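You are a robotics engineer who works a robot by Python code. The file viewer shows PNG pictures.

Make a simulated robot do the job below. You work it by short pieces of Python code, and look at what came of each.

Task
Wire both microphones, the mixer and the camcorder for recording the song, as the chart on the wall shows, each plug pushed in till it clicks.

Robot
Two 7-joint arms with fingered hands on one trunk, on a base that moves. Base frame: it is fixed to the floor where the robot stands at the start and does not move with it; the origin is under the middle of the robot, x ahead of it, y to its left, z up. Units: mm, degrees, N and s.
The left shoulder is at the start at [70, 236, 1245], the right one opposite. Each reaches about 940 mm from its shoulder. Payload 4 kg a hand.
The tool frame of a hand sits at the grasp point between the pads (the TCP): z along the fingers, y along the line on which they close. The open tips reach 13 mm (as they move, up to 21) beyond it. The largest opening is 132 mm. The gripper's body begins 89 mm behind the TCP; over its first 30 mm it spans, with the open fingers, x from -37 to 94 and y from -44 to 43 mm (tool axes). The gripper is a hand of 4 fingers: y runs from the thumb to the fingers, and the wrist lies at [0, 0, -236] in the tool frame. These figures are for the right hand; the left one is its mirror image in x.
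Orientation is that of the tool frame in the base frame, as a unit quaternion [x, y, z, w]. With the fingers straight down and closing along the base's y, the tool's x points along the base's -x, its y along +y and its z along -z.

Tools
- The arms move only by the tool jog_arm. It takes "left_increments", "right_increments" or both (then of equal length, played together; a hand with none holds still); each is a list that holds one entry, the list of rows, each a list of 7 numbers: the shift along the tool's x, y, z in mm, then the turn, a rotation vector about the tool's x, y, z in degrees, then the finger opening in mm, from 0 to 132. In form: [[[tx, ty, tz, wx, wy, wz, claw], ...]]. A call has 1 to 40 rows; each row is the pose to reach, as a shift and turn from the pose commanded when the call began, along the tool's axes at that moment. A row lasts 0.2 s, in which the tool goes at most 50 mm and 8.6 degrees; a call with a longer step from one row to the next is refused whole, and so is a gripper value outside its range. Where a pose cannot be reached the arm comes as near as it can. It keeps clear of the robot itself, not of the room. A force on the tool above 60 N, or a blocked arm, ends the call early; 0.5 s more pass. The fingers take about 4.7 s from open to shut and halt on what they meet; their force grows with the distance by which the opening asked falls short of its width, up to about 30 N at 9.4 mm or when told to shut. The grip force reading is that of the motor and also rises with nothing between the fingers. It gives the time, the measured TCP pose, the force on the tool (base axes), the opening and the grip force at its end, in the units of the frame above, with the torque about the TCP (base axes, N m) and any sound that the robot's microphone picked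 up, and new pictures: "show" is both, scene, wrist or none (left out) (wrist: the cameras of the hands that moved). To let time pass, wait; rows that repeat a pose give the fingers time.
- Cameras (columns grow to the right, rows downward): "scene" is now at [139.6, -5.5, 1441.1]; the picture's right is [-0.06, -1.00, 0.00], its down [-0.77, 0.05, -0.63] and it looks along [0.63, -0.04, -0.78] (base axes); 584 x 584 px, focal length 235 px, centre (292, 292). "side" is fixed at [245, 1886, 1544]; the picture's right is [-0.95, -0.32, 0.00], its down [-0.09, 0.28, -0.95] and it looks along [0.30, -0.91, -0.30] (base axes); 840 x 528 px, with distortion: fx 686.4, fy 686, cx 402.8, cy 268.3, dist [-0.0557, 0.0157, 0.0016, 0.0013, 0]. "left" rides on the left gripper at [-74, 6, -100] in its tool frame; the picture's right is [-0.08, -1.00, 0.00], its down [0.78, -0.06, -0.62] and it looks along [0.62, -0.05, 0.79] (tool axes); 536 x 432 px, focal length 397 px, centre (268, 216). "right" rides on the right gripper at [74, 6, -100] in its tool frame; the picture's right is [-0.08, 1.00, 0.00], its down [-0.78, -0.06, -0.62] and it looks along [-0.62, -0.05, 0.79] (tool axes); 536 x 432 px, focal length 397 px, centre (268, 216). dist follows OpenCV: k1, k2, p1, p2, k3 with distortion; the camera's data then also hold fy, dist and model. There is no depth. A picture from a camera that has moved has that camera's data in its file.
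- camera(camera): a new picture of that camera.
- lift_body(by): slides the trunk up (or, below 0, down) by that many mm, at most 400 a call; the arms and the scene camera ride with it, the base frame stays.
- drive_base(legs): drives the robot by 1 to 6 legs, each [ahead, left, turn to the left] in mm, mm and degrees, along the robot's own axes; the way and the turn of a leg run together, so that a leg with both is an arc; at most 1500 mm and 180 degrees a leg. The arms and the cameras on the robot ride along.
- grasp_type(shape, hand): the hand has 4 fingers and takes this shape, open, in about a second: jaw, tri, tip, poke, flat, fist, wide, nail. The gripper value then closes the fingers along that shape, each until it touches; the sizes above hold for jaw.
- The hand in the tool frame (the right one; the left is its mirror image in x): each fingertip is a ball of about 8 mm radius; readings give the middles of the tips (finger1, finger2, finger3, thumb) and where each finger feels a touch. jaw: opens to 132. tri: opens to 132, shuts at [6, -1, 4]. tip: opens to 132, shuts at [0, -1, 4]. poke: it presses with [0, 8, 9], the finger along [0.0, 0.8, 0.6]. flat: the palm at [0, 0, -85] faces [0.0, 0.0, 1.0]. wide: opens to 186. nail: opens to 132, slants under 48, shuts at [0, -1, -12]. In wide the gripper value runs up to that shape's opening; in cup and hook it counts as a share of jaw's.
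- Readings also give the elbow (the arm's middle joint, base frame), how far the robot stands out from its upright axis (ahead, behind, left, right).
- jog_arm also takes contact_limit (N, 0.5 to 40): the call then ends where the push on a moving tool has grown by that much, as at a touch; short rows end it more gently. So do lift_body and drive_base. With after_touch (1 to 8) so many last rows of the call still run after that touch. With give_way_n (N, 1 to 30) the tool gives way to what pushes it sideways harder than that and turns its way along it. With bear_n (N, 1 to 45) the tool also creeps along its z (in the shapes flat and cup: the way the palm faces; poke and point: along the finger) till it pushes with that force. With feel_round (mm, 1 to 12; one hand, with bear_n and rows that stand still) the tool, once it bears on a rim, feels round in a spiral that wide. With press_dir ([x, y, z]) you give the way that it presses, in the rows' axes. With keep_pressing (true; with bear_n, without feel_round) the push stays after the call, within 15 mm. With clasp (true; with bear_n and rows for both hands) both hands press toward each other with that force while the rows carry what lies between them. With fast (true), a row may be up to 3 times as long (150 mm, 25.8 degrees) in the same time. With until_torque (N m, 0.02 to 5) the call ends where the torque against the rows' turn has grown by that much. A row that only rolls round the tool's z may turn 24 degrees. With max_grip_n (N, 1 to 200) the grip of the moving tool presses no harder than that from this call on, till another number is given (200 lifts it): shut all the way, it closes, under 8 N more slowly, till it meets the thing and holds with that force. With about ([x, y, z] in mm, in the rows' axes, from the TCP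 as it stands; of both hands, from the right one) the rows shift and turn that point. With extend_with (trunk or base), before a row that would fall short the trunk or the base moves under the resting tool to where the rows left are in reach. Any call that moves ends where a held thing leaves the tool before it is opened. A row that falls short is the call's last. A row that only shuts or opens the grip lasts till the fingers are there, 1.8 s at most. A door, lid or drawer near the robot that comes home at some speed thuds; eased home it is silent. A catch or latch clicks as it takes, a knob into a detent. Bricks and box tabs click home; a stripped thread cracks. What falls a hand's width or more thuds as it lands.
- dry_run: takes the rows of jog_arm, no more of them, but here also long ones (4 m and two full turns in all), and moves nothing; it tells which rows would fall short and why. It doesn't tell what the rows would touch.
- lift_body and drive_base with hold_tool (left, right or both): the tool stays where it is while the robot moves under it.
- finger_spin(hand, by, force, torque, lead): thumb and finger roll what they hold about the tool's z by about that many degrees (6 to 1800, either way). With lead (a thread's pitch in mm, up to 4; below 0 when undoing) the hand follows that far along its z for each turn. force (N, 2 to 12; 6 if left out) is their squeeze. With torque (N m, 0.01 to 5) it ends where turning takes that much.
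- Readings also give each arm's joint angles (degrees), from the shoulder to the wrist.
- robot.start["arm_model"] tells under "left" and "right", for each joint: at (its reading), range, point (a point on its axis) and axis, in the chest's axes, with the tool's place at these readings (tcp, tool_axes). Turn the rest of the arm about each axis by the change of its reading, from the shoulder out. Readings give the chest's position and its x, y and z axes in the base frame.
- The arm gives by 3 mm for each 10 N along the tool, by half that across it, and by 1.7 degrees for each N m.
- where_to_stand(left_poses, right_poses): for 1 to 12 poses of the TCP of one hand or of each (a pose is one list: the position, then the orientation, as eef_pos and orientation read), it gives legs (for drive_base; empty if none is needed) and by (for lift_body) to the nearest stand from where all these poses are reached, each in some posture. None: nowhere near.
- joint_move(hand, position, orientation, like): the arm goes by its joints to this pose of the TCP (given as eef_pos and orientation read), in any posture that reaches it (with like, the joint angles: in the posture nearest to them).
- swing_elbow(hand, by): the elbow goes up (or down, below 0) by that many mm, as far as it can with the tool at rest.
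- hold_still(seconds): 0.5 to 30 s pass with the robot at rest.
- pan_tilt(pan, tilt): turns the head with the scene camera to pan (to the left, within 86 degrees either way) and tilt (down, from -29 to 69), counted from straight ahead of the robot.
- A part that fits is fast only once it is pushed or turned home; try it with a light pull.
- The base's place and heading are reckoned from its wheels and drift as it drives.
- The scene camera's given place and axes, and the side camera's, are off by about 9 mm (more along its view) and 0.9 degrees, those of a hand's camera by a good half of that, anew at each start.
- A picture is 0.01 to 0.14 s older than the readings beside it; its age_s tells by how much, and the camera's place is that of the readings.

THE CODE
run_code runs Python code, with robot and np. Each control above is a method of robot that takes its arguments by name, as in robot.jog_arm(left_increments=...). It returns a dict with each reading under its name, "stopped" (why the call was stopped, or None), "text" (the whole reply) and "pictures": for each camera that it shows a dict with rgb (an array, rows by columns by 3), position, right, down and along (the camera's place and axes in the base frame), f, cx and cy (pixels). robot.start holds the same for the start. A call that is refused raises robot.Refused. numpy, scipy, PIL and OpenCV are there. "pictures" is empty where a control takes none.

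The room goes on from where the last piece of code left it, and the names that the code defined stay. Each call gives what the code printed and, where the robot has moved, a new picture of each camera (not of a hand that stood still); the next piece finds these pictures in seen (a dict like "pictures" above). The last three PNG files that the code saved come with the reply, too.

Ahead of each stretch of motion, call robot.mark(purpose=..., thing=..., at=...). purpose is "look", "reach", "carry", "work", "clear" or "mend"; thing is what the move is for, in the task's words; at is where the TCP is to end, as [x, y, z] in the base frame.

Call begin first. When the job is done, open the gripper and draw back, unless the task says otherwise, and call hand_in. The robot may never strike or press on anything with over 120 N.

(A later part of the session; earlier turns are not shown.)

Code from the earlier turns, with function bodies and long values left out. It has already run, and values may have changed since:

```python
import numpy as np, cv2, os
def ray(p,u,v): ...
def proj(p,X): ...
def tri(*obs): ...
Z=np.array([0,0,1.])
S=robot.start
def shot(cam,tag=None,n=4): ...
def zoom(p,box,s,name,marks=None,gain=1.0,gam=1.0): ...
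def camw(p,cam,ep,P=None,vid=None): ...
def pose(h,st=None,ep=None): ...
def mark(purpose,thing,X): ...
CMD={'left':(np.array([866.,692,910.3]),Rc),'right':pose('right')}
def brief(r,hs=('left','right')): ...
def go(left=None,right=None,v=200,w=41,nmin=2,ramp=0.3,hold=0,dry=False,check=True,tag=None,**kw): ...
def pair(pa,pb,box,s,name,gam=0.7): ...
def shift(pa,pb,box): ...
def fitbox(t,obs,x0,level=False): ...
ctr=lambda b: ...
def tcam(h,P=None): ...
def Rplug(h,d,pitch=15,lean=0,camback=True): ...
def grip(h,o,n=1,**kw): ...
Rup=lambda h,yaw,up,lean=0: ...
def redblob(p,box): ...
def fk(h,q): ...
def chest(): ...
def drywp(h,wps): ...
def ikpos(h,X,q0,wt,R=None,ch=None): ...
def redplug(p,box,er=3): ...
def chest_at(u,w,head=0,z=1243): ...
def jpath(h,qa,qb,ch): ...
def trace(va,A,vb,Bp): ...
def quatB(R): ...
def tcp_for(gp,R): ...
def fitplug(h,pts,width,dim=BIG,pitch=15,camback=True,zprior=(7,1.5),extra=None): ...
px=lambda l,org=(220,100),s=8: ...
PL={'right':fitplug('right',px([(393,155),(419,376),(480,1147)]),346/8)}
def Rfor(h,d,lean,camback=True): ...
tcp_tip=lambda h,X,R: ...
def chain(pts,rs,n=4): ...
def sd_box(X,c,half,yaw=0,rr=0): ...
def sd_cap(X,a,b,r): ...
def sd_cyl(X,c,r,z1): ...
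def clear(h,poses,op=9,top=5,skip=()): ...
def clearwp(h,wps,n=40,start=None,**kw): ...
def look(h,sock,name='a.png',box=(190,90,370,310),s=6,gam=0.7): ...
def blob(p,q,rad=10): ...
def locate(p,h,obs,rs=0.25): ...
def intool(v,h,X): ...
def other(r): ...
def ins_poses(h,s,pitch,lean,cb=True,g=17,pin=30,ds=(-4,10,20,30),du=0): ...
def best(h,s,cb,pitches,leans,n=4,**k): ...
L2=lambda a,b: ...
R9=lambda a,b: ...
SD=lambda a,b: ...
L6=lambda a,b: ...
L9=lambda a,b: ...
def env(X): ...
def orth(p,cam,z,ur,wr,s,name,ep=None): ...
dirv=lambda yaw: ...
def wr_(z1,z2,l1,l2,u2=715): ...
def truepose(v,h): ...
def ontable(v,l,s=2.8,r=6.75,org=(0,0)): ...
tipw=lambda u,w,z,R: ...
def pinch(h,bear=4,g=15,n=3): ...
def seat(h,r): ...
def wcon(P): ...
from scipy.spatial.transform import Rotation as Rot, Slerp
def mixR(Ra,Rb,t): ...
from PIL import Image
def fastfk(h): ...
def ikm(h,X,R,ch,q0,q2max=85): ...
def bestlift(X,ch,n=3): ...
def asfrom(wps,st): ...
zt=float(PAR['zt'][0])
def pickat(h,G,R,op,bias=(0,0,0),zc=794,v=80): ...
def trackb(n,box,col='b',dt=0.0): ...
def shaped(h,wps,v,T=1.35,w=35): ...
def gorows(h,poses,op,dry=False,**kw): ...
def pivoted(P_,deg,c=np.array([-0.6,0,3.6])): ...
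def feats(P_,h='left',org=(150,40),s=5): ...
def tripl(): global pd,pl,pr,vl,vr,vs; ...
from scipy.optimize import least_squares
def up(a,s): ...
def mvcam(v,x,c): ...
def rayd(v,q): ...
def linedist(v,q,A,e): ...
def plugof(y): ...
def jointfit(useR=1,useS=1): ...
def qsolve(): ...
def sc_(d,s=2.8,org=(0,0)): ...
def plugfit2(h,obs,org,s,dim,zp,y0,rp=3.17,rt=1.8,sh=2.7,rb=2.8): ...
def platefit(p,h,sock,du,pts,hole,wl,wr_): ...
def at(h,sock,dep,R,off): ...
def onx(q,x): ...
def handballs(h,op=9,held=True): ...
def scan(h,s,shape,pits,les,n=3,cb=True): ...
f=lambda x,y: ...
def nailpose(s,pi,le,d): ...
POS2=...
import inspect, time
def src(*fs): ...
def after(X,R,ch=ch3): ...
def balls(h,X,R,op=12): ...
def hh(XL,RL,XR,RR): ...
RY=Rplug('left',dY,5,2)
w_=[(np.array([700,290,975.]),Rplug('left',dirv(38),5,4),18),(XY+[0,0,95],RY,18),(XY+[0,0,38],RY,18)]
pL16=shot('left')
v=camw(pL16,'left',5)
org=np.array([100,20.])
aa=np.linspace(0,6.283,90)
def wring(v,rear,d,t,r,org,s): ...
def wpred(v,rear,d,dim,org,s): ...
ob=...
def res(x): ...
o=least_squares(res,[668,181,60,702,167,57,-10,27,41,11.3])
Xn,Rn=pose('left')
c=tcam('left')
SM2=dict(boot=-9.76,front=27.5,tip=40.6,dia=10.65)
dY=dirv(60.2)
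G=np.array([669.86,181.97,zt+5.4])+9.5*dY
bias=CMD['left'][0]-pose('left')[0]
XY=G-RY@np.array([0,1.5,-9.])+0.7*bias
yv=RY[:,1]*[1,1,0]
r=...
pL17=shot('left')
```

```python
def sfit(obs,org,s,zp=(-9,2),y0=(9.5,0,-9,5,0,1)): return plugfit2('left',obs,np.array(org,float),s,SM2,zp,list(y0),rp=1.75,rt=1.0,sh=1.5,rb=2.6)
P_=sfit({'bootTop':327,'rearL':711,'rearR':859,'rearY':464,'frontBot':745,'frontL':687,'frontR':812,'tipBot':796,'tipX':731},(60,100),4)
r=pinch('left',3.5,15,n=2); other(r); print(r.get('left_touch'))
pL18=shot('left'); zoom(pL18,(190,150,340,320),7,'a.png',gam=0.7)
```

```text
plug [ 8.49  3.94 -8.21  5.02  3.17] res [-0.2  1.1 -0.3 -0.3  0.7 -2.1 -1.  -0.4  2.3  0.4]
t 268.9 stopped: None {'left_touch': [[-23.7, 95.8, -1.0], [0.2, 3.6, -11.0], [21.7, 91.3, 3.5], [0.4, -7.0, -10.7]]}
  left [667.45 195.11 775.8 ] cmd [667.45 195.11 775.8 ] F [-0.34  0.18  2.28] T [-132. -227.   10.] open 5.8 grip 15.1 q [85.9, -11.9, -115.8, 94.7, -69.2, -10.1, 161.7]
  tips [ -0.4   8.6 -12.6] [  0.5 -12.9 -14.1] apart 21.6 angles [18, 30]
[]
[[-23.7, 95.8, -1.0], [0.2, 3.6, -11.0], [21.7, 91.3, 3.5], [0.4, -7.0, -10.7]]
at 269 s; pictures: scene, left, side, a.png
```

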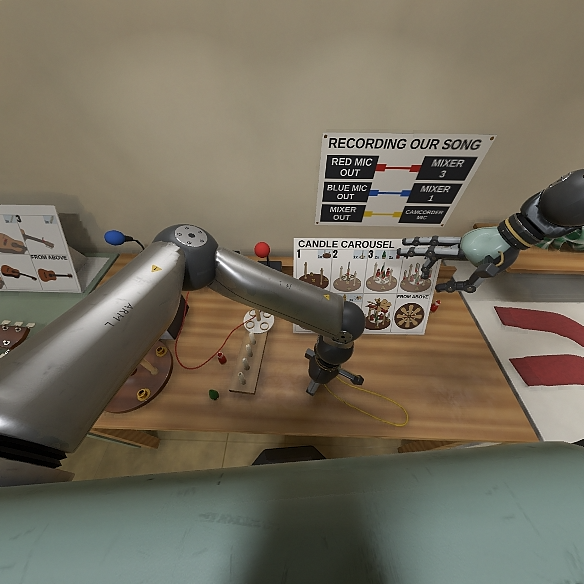

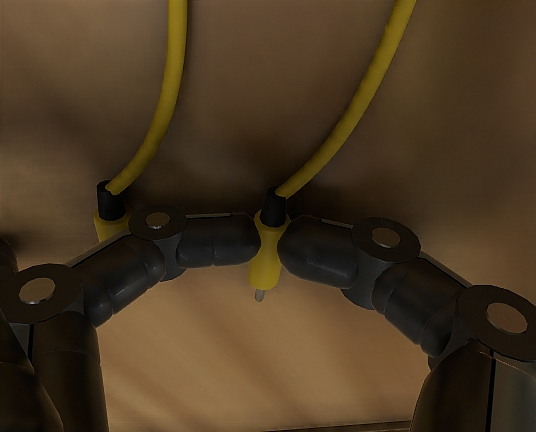

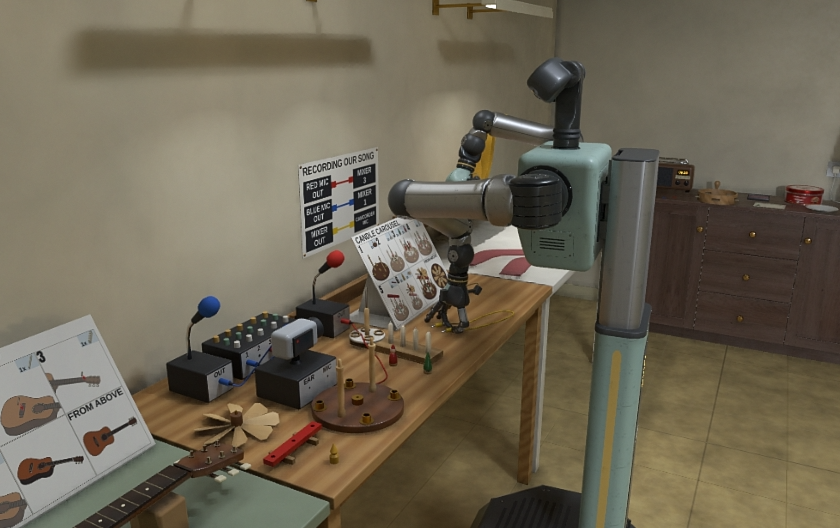

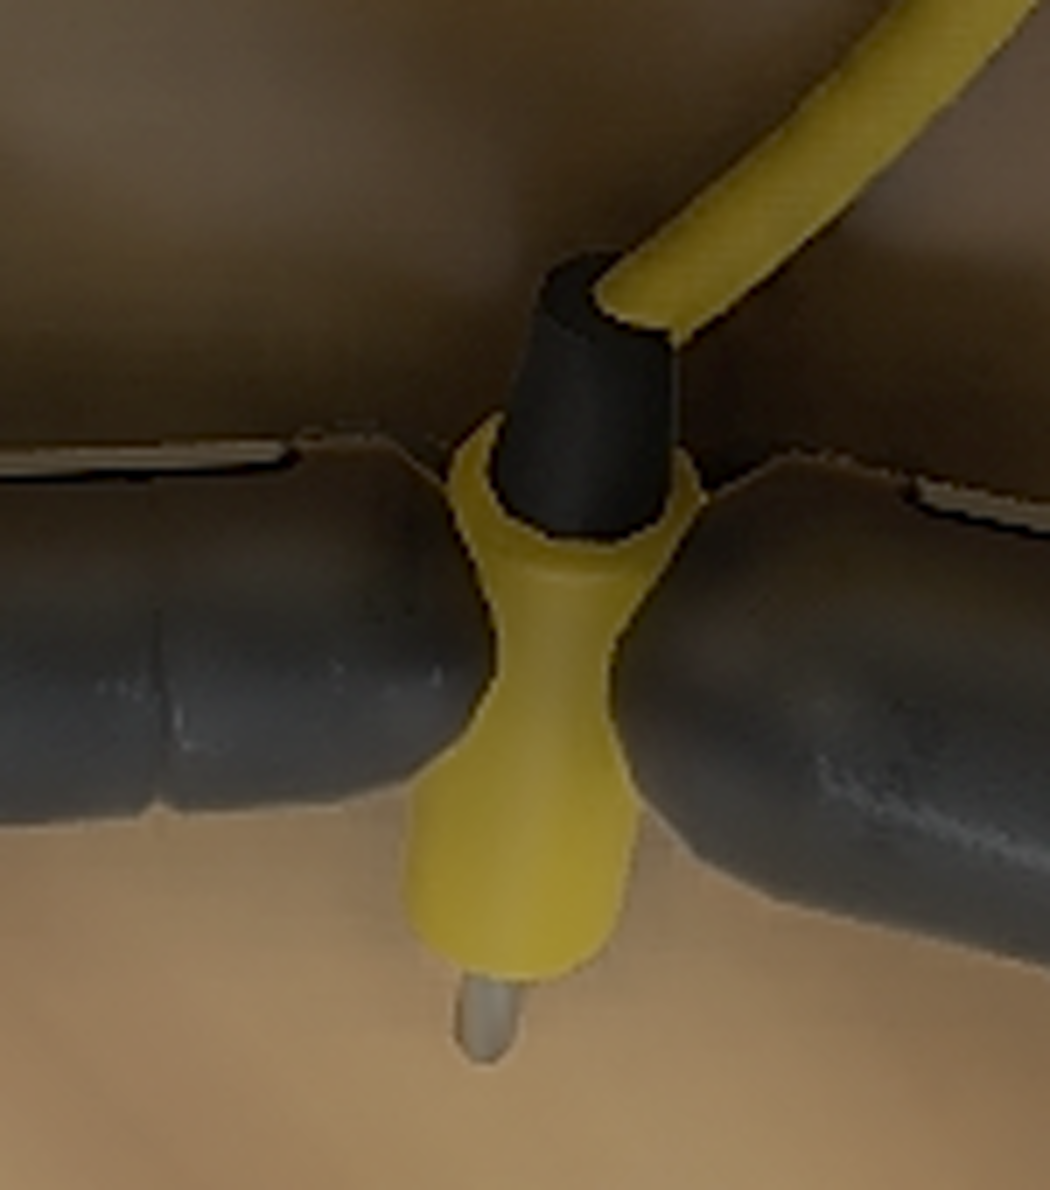

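```python
P18=sfit({'bootTop':253,'rearL':447,'rearR':706,'rearY':497,'frontBot':982,'frontL':405,'frontR':625,'tipBot':1064,'tipX':484},(190,150),7)
mark('carry','yellow lead',POS2['MIC'][0])
X,R=CMD['left']
r=go(left=[(X+[0,0,12],RY,0)],v=30,show='none'); other(r); seat('left',r); print(r.get('left_touch'))
for i in range(3):
    time.sleep(0.6); r=robot.camera(camera='left'); print(r.get('clock'),r.get('left_fingertips'),r.get('left_grasp_force'))
pL19=shot('left'); zoom(pL19,(190,150,340,320),7,'a.png',gam=0.7)
```

```text
plug [ 8.23 -0.99 -9.49  5.92  1.46] res [ 0.6  0.7 -0.  -0.7  0.3 -1.7 -1.  -0.1  2.  -0.2]
t 269.9 stopped: None {'left_touch': [[-24.2, 80.9, 8.7], [-0.6, 3.9, -10.3], None, [1.0, -6.0, -9.4]]}
  left [667.24 195.78 788.8 ] cmd [667.45 195.11 787.8 ] F [ 0.86 -0.25  1.4 ] T [-62. -52.  10.] open 4.5 grip 14.8 q [86.9, -11.7, -114.6, 95.5, -70.5, -9.0, 162.2]
[]
  tips [  0.1   9.  -10.4] [  0.2 -13.1 -13.1] apart 22.3 angles [1, 28]
[[-24.2, 80.9, 8.7], [-0.6, 3.9, -10.3], None, [1.0, -6.0, -9.4]]
None None None
None None None
None None None
at 270 s; pictures: scene, left, side, a.png
```

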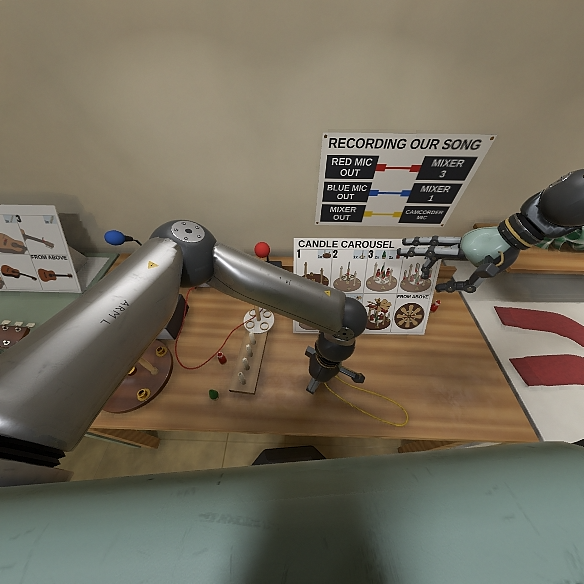

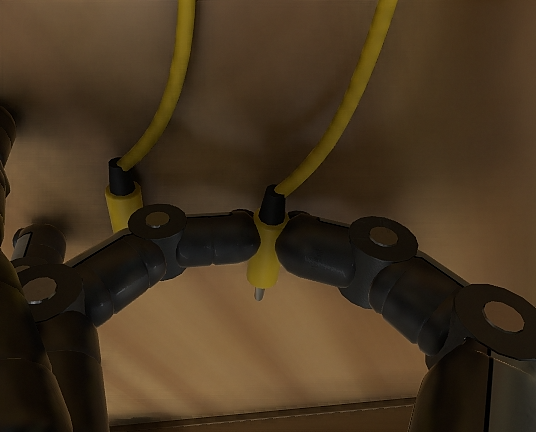

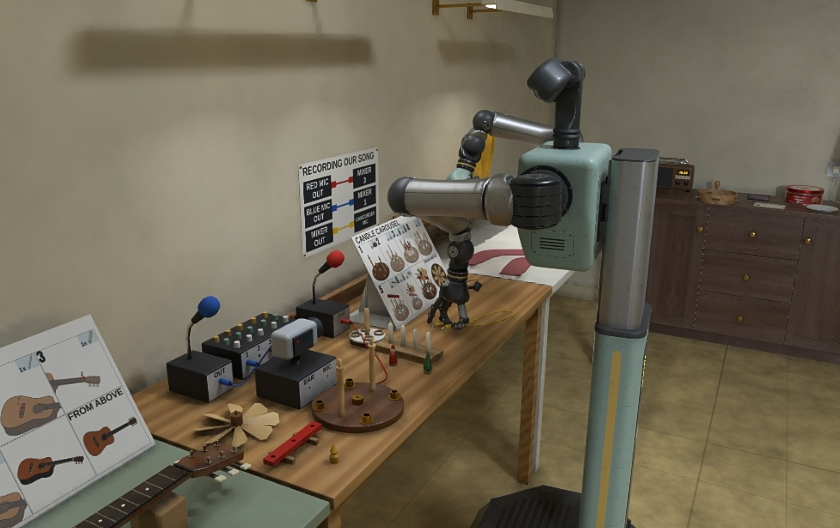

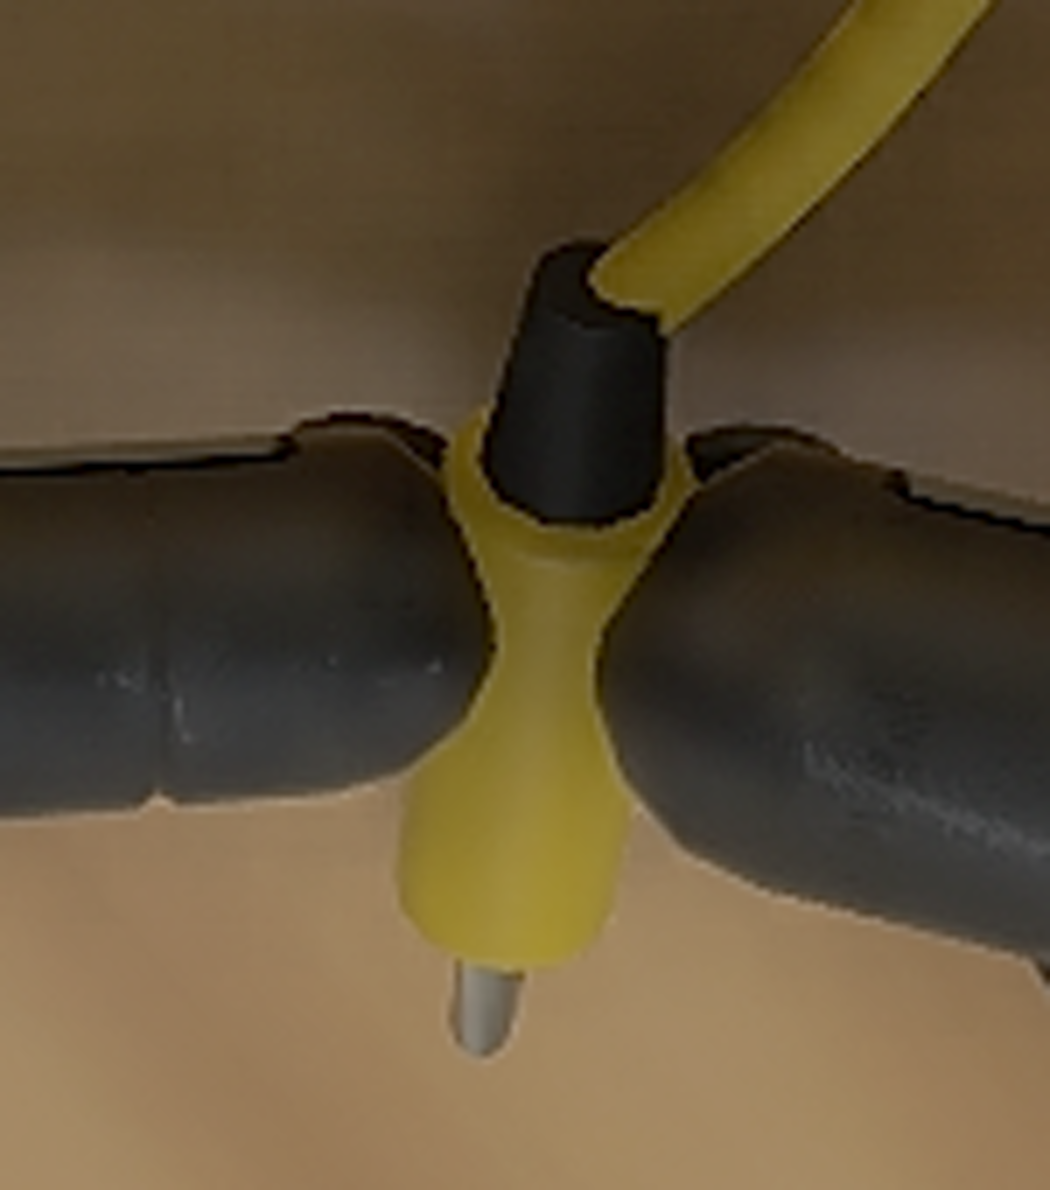

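```python
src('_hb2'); print(S['left_fingertips'])
PL['left']=sfit({'bootTop':241,'rearL':443,'rearR':698,'rearY':483,'frontBot':970,'frontL':398,'frontR':618,'tipBot':1058,'tipX':482},(190,150),7)
RL=lambda yaw,pi,le: Rplug('left',dirv(yaw),pi,le)
wA=[(np.array([672,188,900.]),RL(52,5,10),0),(np.array([705,190,1100.]),RL(35,5,30),0),(np.array([752,212,1330.]),RL(14,5,50),0),(np.array([752,240,1445.]),RL(8,7,55),0),(np.array([770,490,1450.]),RL(0,12,55),0),(np.array([958,558,1385.]),RL(0,15,51),0)]
wB=[(np.array([958,558,1335.]),RL(0,15,49),0),(np.array([860,555,1265.]),RL(0,12,44),0),(np.array([740,555,1150.]),RL(0,5,34),0),(np.array([655,565,1050.]),RL(0,-3,24),0),(np.array([690,610,985.]),RL(0,2,24),0),(np.array([725,670,900.]),RL(0,5,24),0),(np.array([729,674,815.]),RL(0,6,24),0)]
q=np.array(S['left_joint angles'])
for X,R,o in wA+wB:
    m,q=ikm('left',X,R,chest(),q); print(X,round(m),q.round())
print(drywp('left',wA+wB))
```

```text
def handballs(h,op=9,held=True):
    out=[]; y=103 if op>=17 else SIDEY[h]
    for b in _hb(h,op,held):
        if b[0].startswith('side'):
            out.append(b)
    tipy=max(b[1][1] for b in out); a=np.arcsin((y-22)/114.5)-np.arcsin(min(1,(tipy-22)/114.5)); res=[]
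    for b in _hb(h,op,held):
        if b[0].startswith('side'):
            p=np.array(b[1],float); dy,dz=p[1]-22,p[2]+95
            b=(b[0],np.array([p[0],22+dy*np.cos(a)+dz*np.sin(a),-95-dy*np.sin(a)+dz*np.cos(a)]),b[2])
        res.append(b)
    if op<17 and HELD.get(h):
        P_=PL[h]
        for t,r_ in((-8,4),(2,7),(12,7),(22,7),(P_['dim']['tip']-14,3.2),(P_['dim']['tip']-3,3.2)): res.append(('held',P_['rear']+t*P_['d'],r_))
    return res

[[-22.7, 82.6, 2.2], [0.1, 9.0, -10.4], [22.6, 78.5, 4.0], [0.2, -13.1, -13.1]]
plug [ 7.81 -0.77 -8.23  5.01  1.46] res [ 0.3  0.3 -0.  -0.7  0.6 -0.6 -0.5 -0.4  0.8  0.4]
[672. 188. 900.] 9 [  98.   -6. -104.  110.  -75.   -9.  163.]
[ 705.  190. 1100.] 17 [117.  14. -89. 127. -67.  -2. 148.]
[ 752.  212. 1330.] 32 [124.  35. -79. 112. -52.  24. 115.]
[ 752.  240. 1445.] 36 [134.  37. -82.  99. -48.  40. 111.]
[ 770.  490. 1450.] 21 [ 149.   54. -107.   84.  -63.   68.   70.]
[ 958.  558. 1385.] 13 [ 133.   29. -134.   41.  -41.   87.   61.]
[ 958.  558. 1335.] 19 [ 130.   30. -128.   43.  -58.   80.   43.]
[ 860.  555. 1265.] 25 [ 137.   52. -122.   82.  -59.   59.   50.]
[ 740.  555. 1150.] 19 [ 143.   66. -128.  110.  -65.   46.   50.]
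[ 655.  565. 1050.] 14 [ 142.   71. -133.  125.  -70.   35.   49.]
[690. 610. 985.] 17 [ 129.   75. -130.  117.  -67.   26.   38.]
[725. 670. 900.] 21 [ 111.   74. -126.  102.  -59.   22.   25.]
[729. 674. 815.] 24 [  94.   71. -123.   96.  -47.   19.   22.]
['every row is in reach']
at 270 s; pictures: scene, side
```

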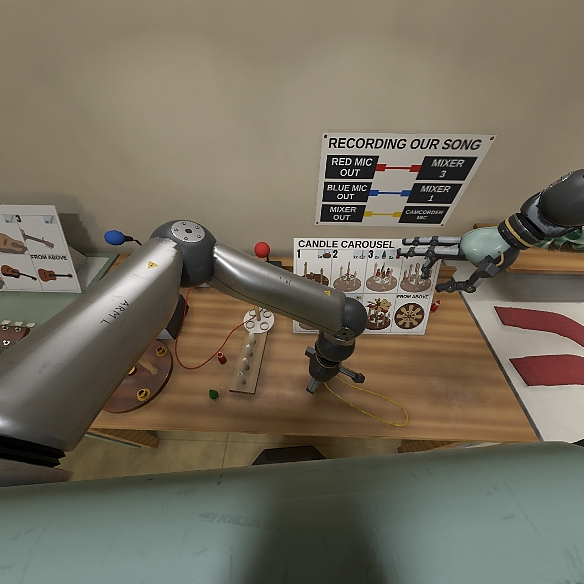

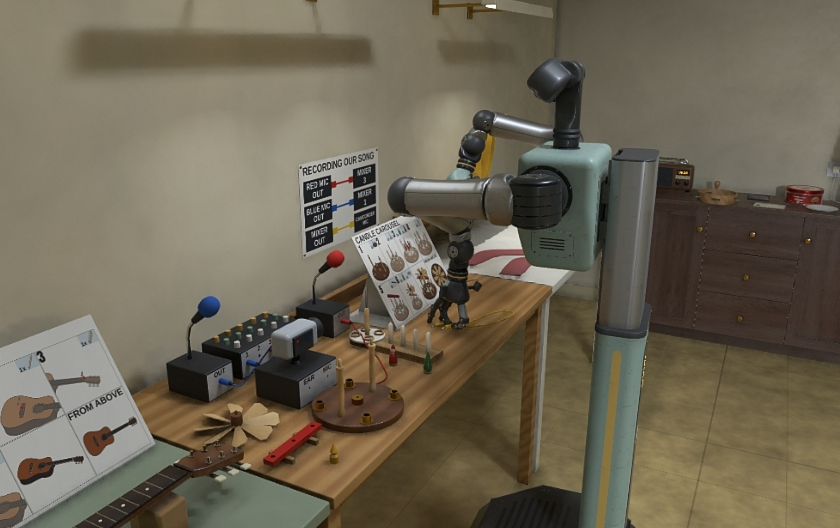

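```python
wA[3]=(np.array([752,218,1440.]),RL(8,7,55),0)
r=go(left=wA[:4],v=190,ramp=0.3,show='none'); other(r); seat('left',r)
p=shot('scene',n=1); zoom(p,(150,50,450,450),3,'a.png',gam=0.8)
p2=shot('side',n=1); zoom(p2,(280,0,560,400),3,'b.png',gam=0.8)
pL20=shot('left'); zoom(pL20,(190,150,340,320),7,'c.png',gam=0.7)
```

```text
t 274.8 stopped: None {'left_touch': [None, [0.1, 4.5, -10.2], None, [0.8, -6.6, -9.9]]}
  left [ 754.15  216.1  1439.6 ] cmd [ 752.  218. 1440.] F [-0.2  -0.04 -0.1 ] T [ 12.  -8. -50.] open 3.8 grip 15.0 q [126.0, 30.9, -68.7, 97.4, -60.3, 32.9, 107.4]
[]
  tips [  0.1   9.  -10.4] [  0.2 -13.1 -13.1] apart 22.3 angles [3, 26]
at 276 s; pictures: scene, left, side, a.png, b.png, c.png
```

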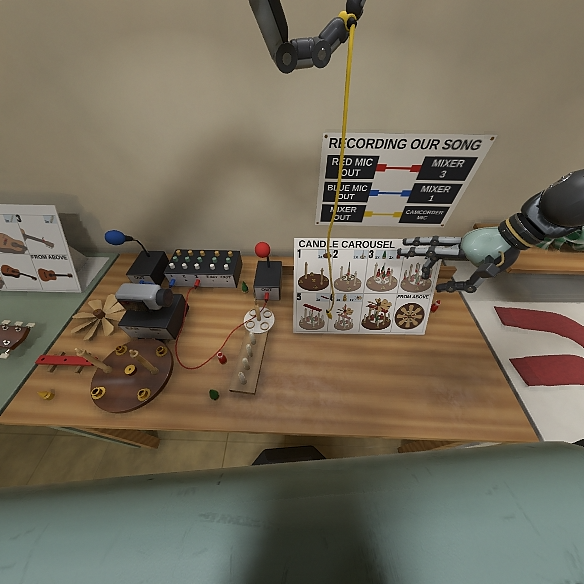

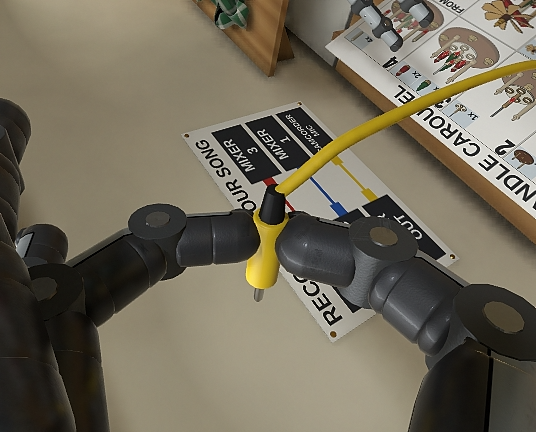

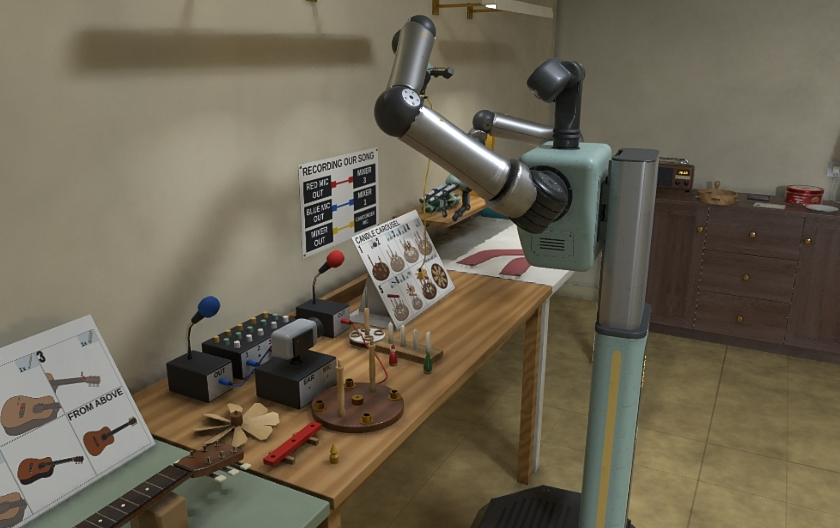

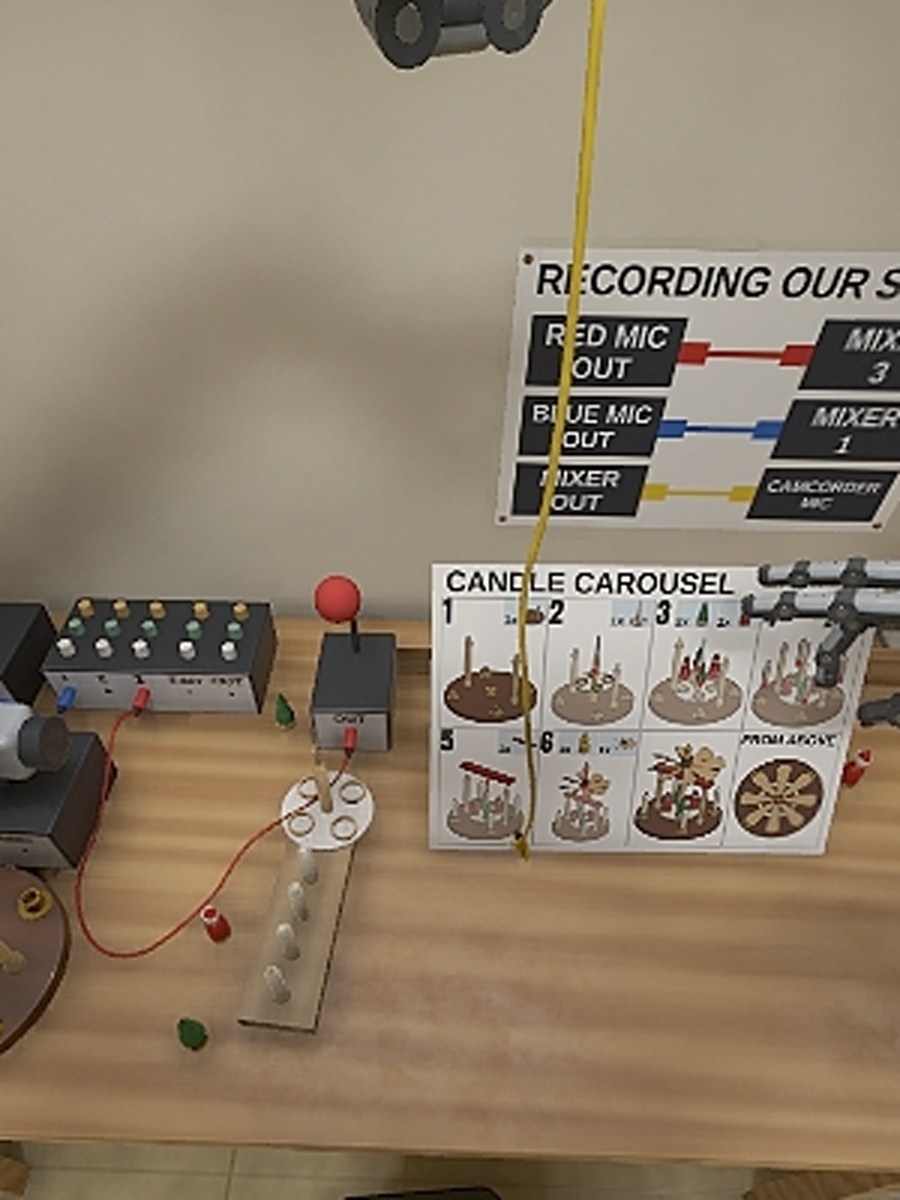

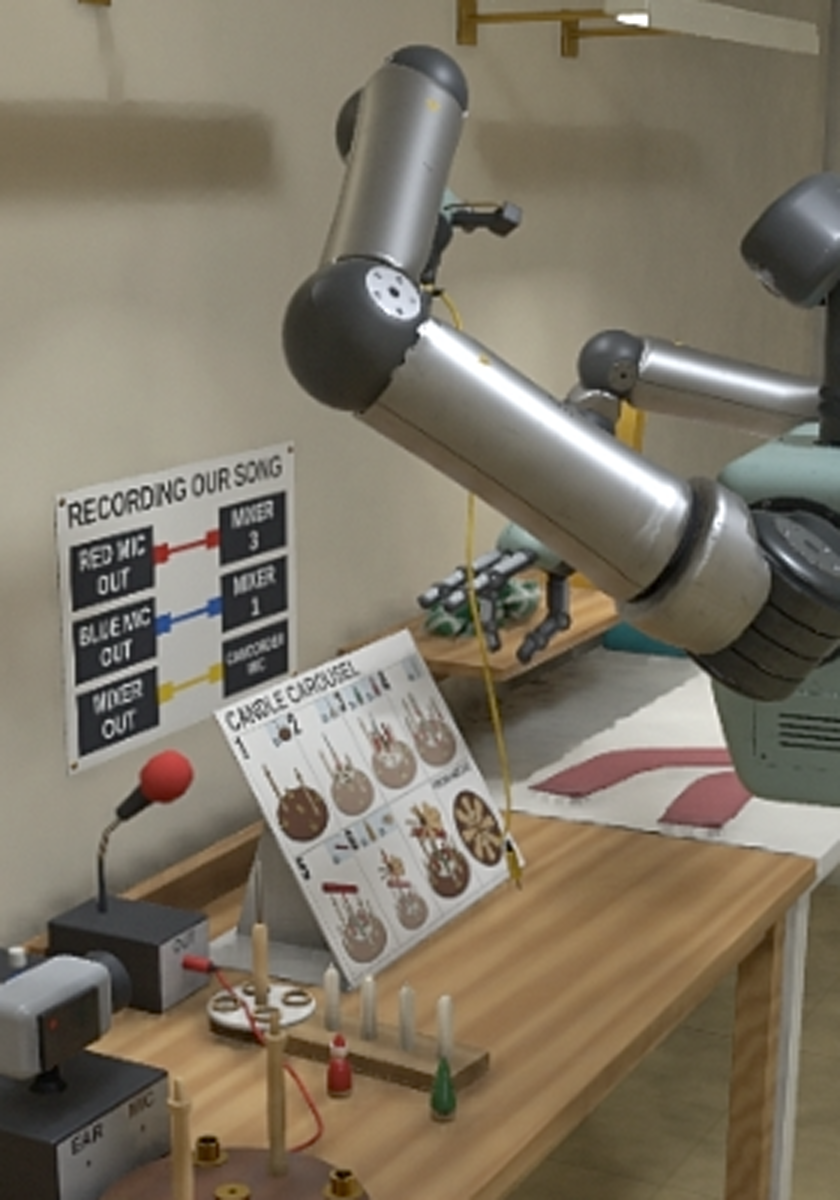

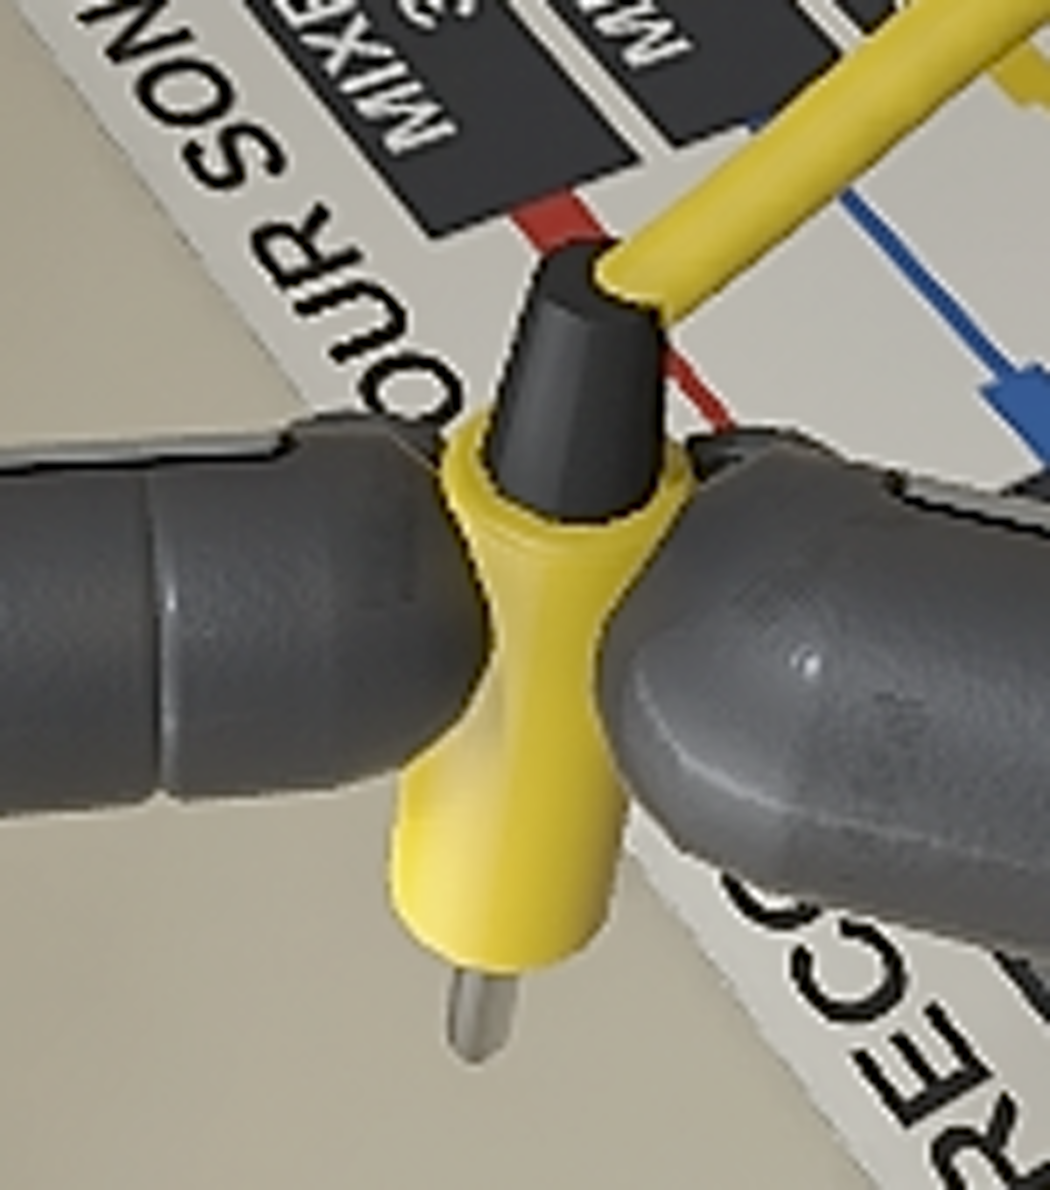

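```python
vS=camw(p,'scene',5); v2=camw(p2,'side',0)
print(tri((vS,150+526/3,50+858/3),(v2,280+520/3,888/3)),tri((vS,150+518/3,50+835/3),(v2,280+508/3,835/3)))
ims=[]
for i in range(4):
    a=robot.camera(camera='scene')['pictures']['scene']; b=robot.camera(camera='side')['pictures']['side']
    ims.append(np.vstack([up(a['rgb'][290:360,295:355],6),up(b['rgb'][245:315,410:470],6)])); time.sleep(0.25)
Image.fromarray(np.hstack(ims)).save('a.png')
```

```text
(array([698.71, 179.47, 894.49]), array([31.5, 31.5])) (array([698.  , 193.7 , 948.82]), array([23.42, 23.42]))
at 280 s; pictures: a.png
```

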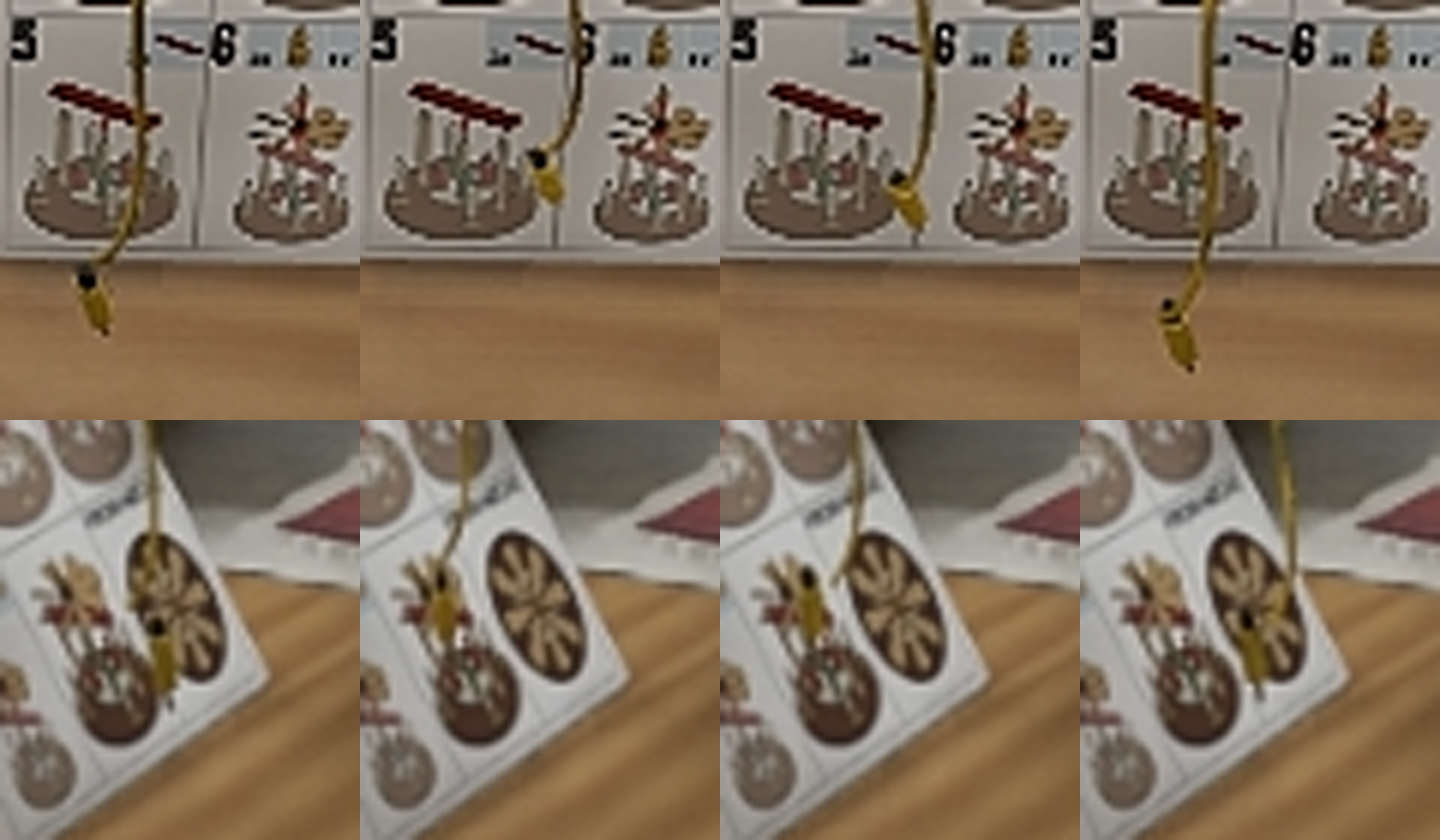

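```python
ims=[]
for i in range(4):
    a=robot.camera(camera='scene')['pictures']['scene']; b=robot.camera(camera='side')['pictures']['side']
    ims.append(np.vstack([up(a['rgb'][200:360,290:370],4),up(b['rgb'][160:315,400:480],4)])); time.sleep(0.1)
Image.fromarray(np.hstack(ims)).save('a.png')
```

```text
at 283 s; pictures: a.png
```

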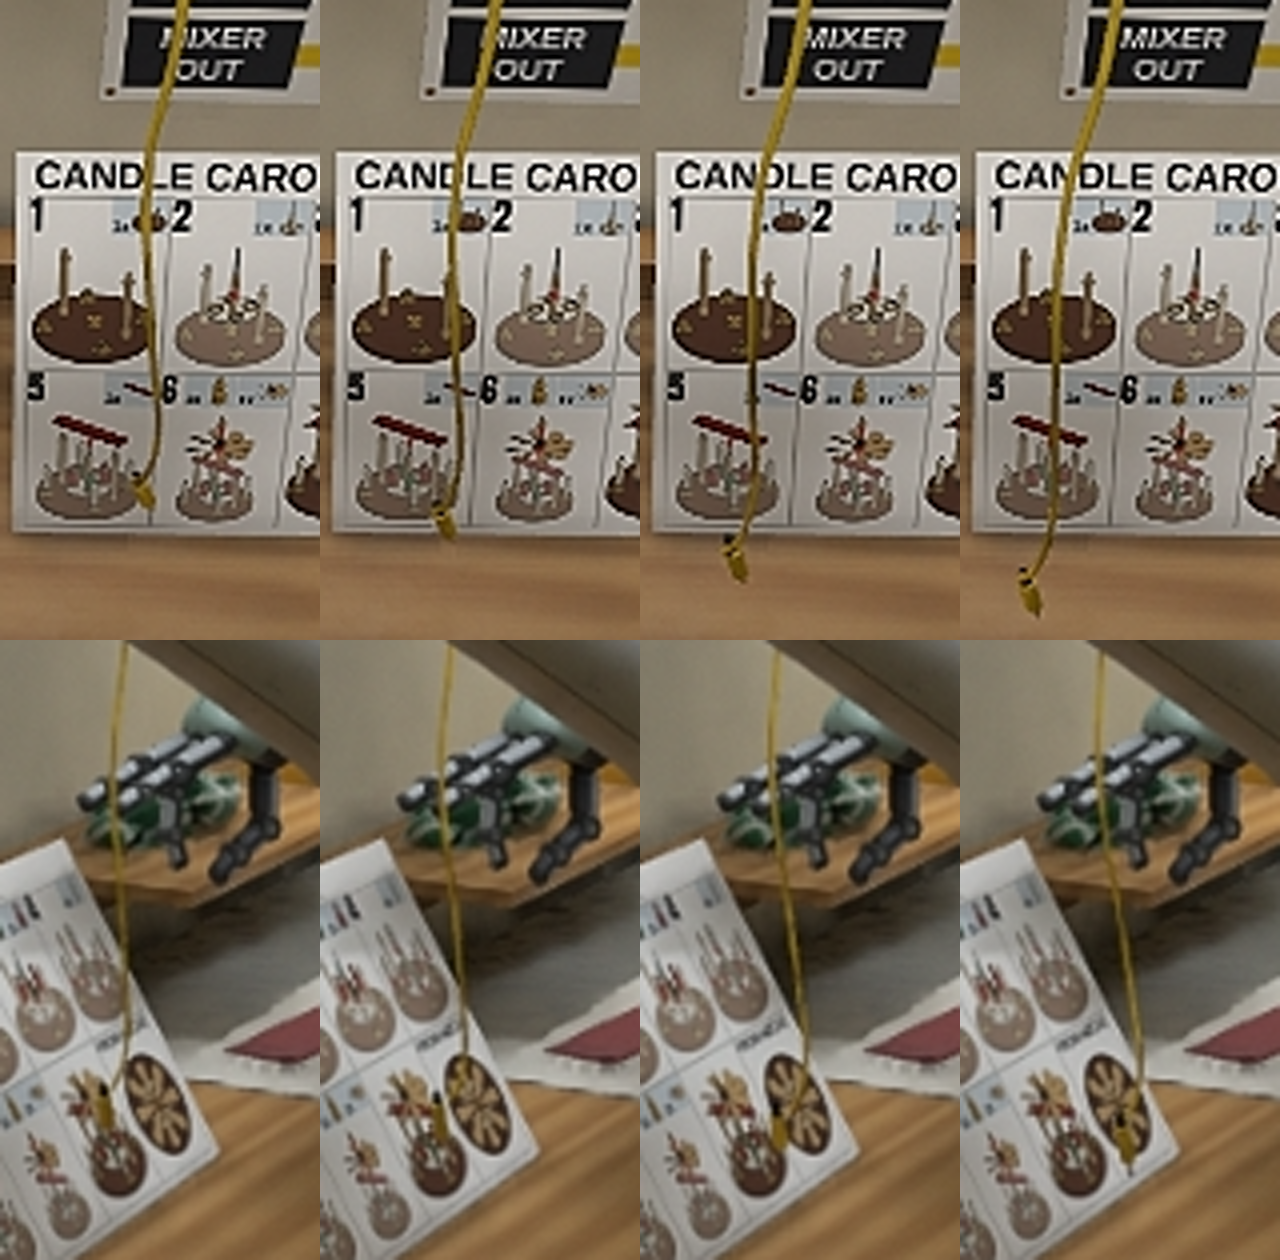

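```python
o_,d_=ray(v2,400+(1130-960)/4,160+(1172-640)/4); print(o_+d_*(240-o_[1])/d_[1])
ps=shaped('left',[(np.array([752,490,1440.]),RL(0,12,55),0),(np.array([950,556,1375.]),RL(0,15,51),0)],170,T=1.37)
r=gorows('left',ps,0); seat('left',r)
ims=[];TR=[]
for i in range(5):
    a=robot.camera(camera='scene')['pictures']['scene']; b=robot.camera(camera='side')['pictures']['side']; TR.append((a,b))
    ims.append(np.vstack([up(a['rgb'][230:330,185:245],5),up(b['rgb'][270:370,255:315],5)])); time.sleep(0.12)
Image.fromarray(np.hstack(ims)).save('a.png')
```

```text
[674.97 240.   909.47]
t 291.0 stopped: None {'left_touch': [None, [0.1, 4.0, -9.9], None, [-0.3, -6.4, -10.6]]}
  left [ 951.28  553.92 1376.2 ] cmd [ 950.  556. 1375.] F [-1.08 -0.19 -0.3 ] T [ 0.  0. 30.] open 3.8 grip 14.8 q [134.0, 28.2, -131.3, 41.4, -55.4, 85.0, 48.0]
[]
  tips [  0.1   9.  -10.4] [  0.2 -13.1 -13.1] apart 22.3 angles [6, 20]
at 292 s; pictures: scene, left, side, a.png
```

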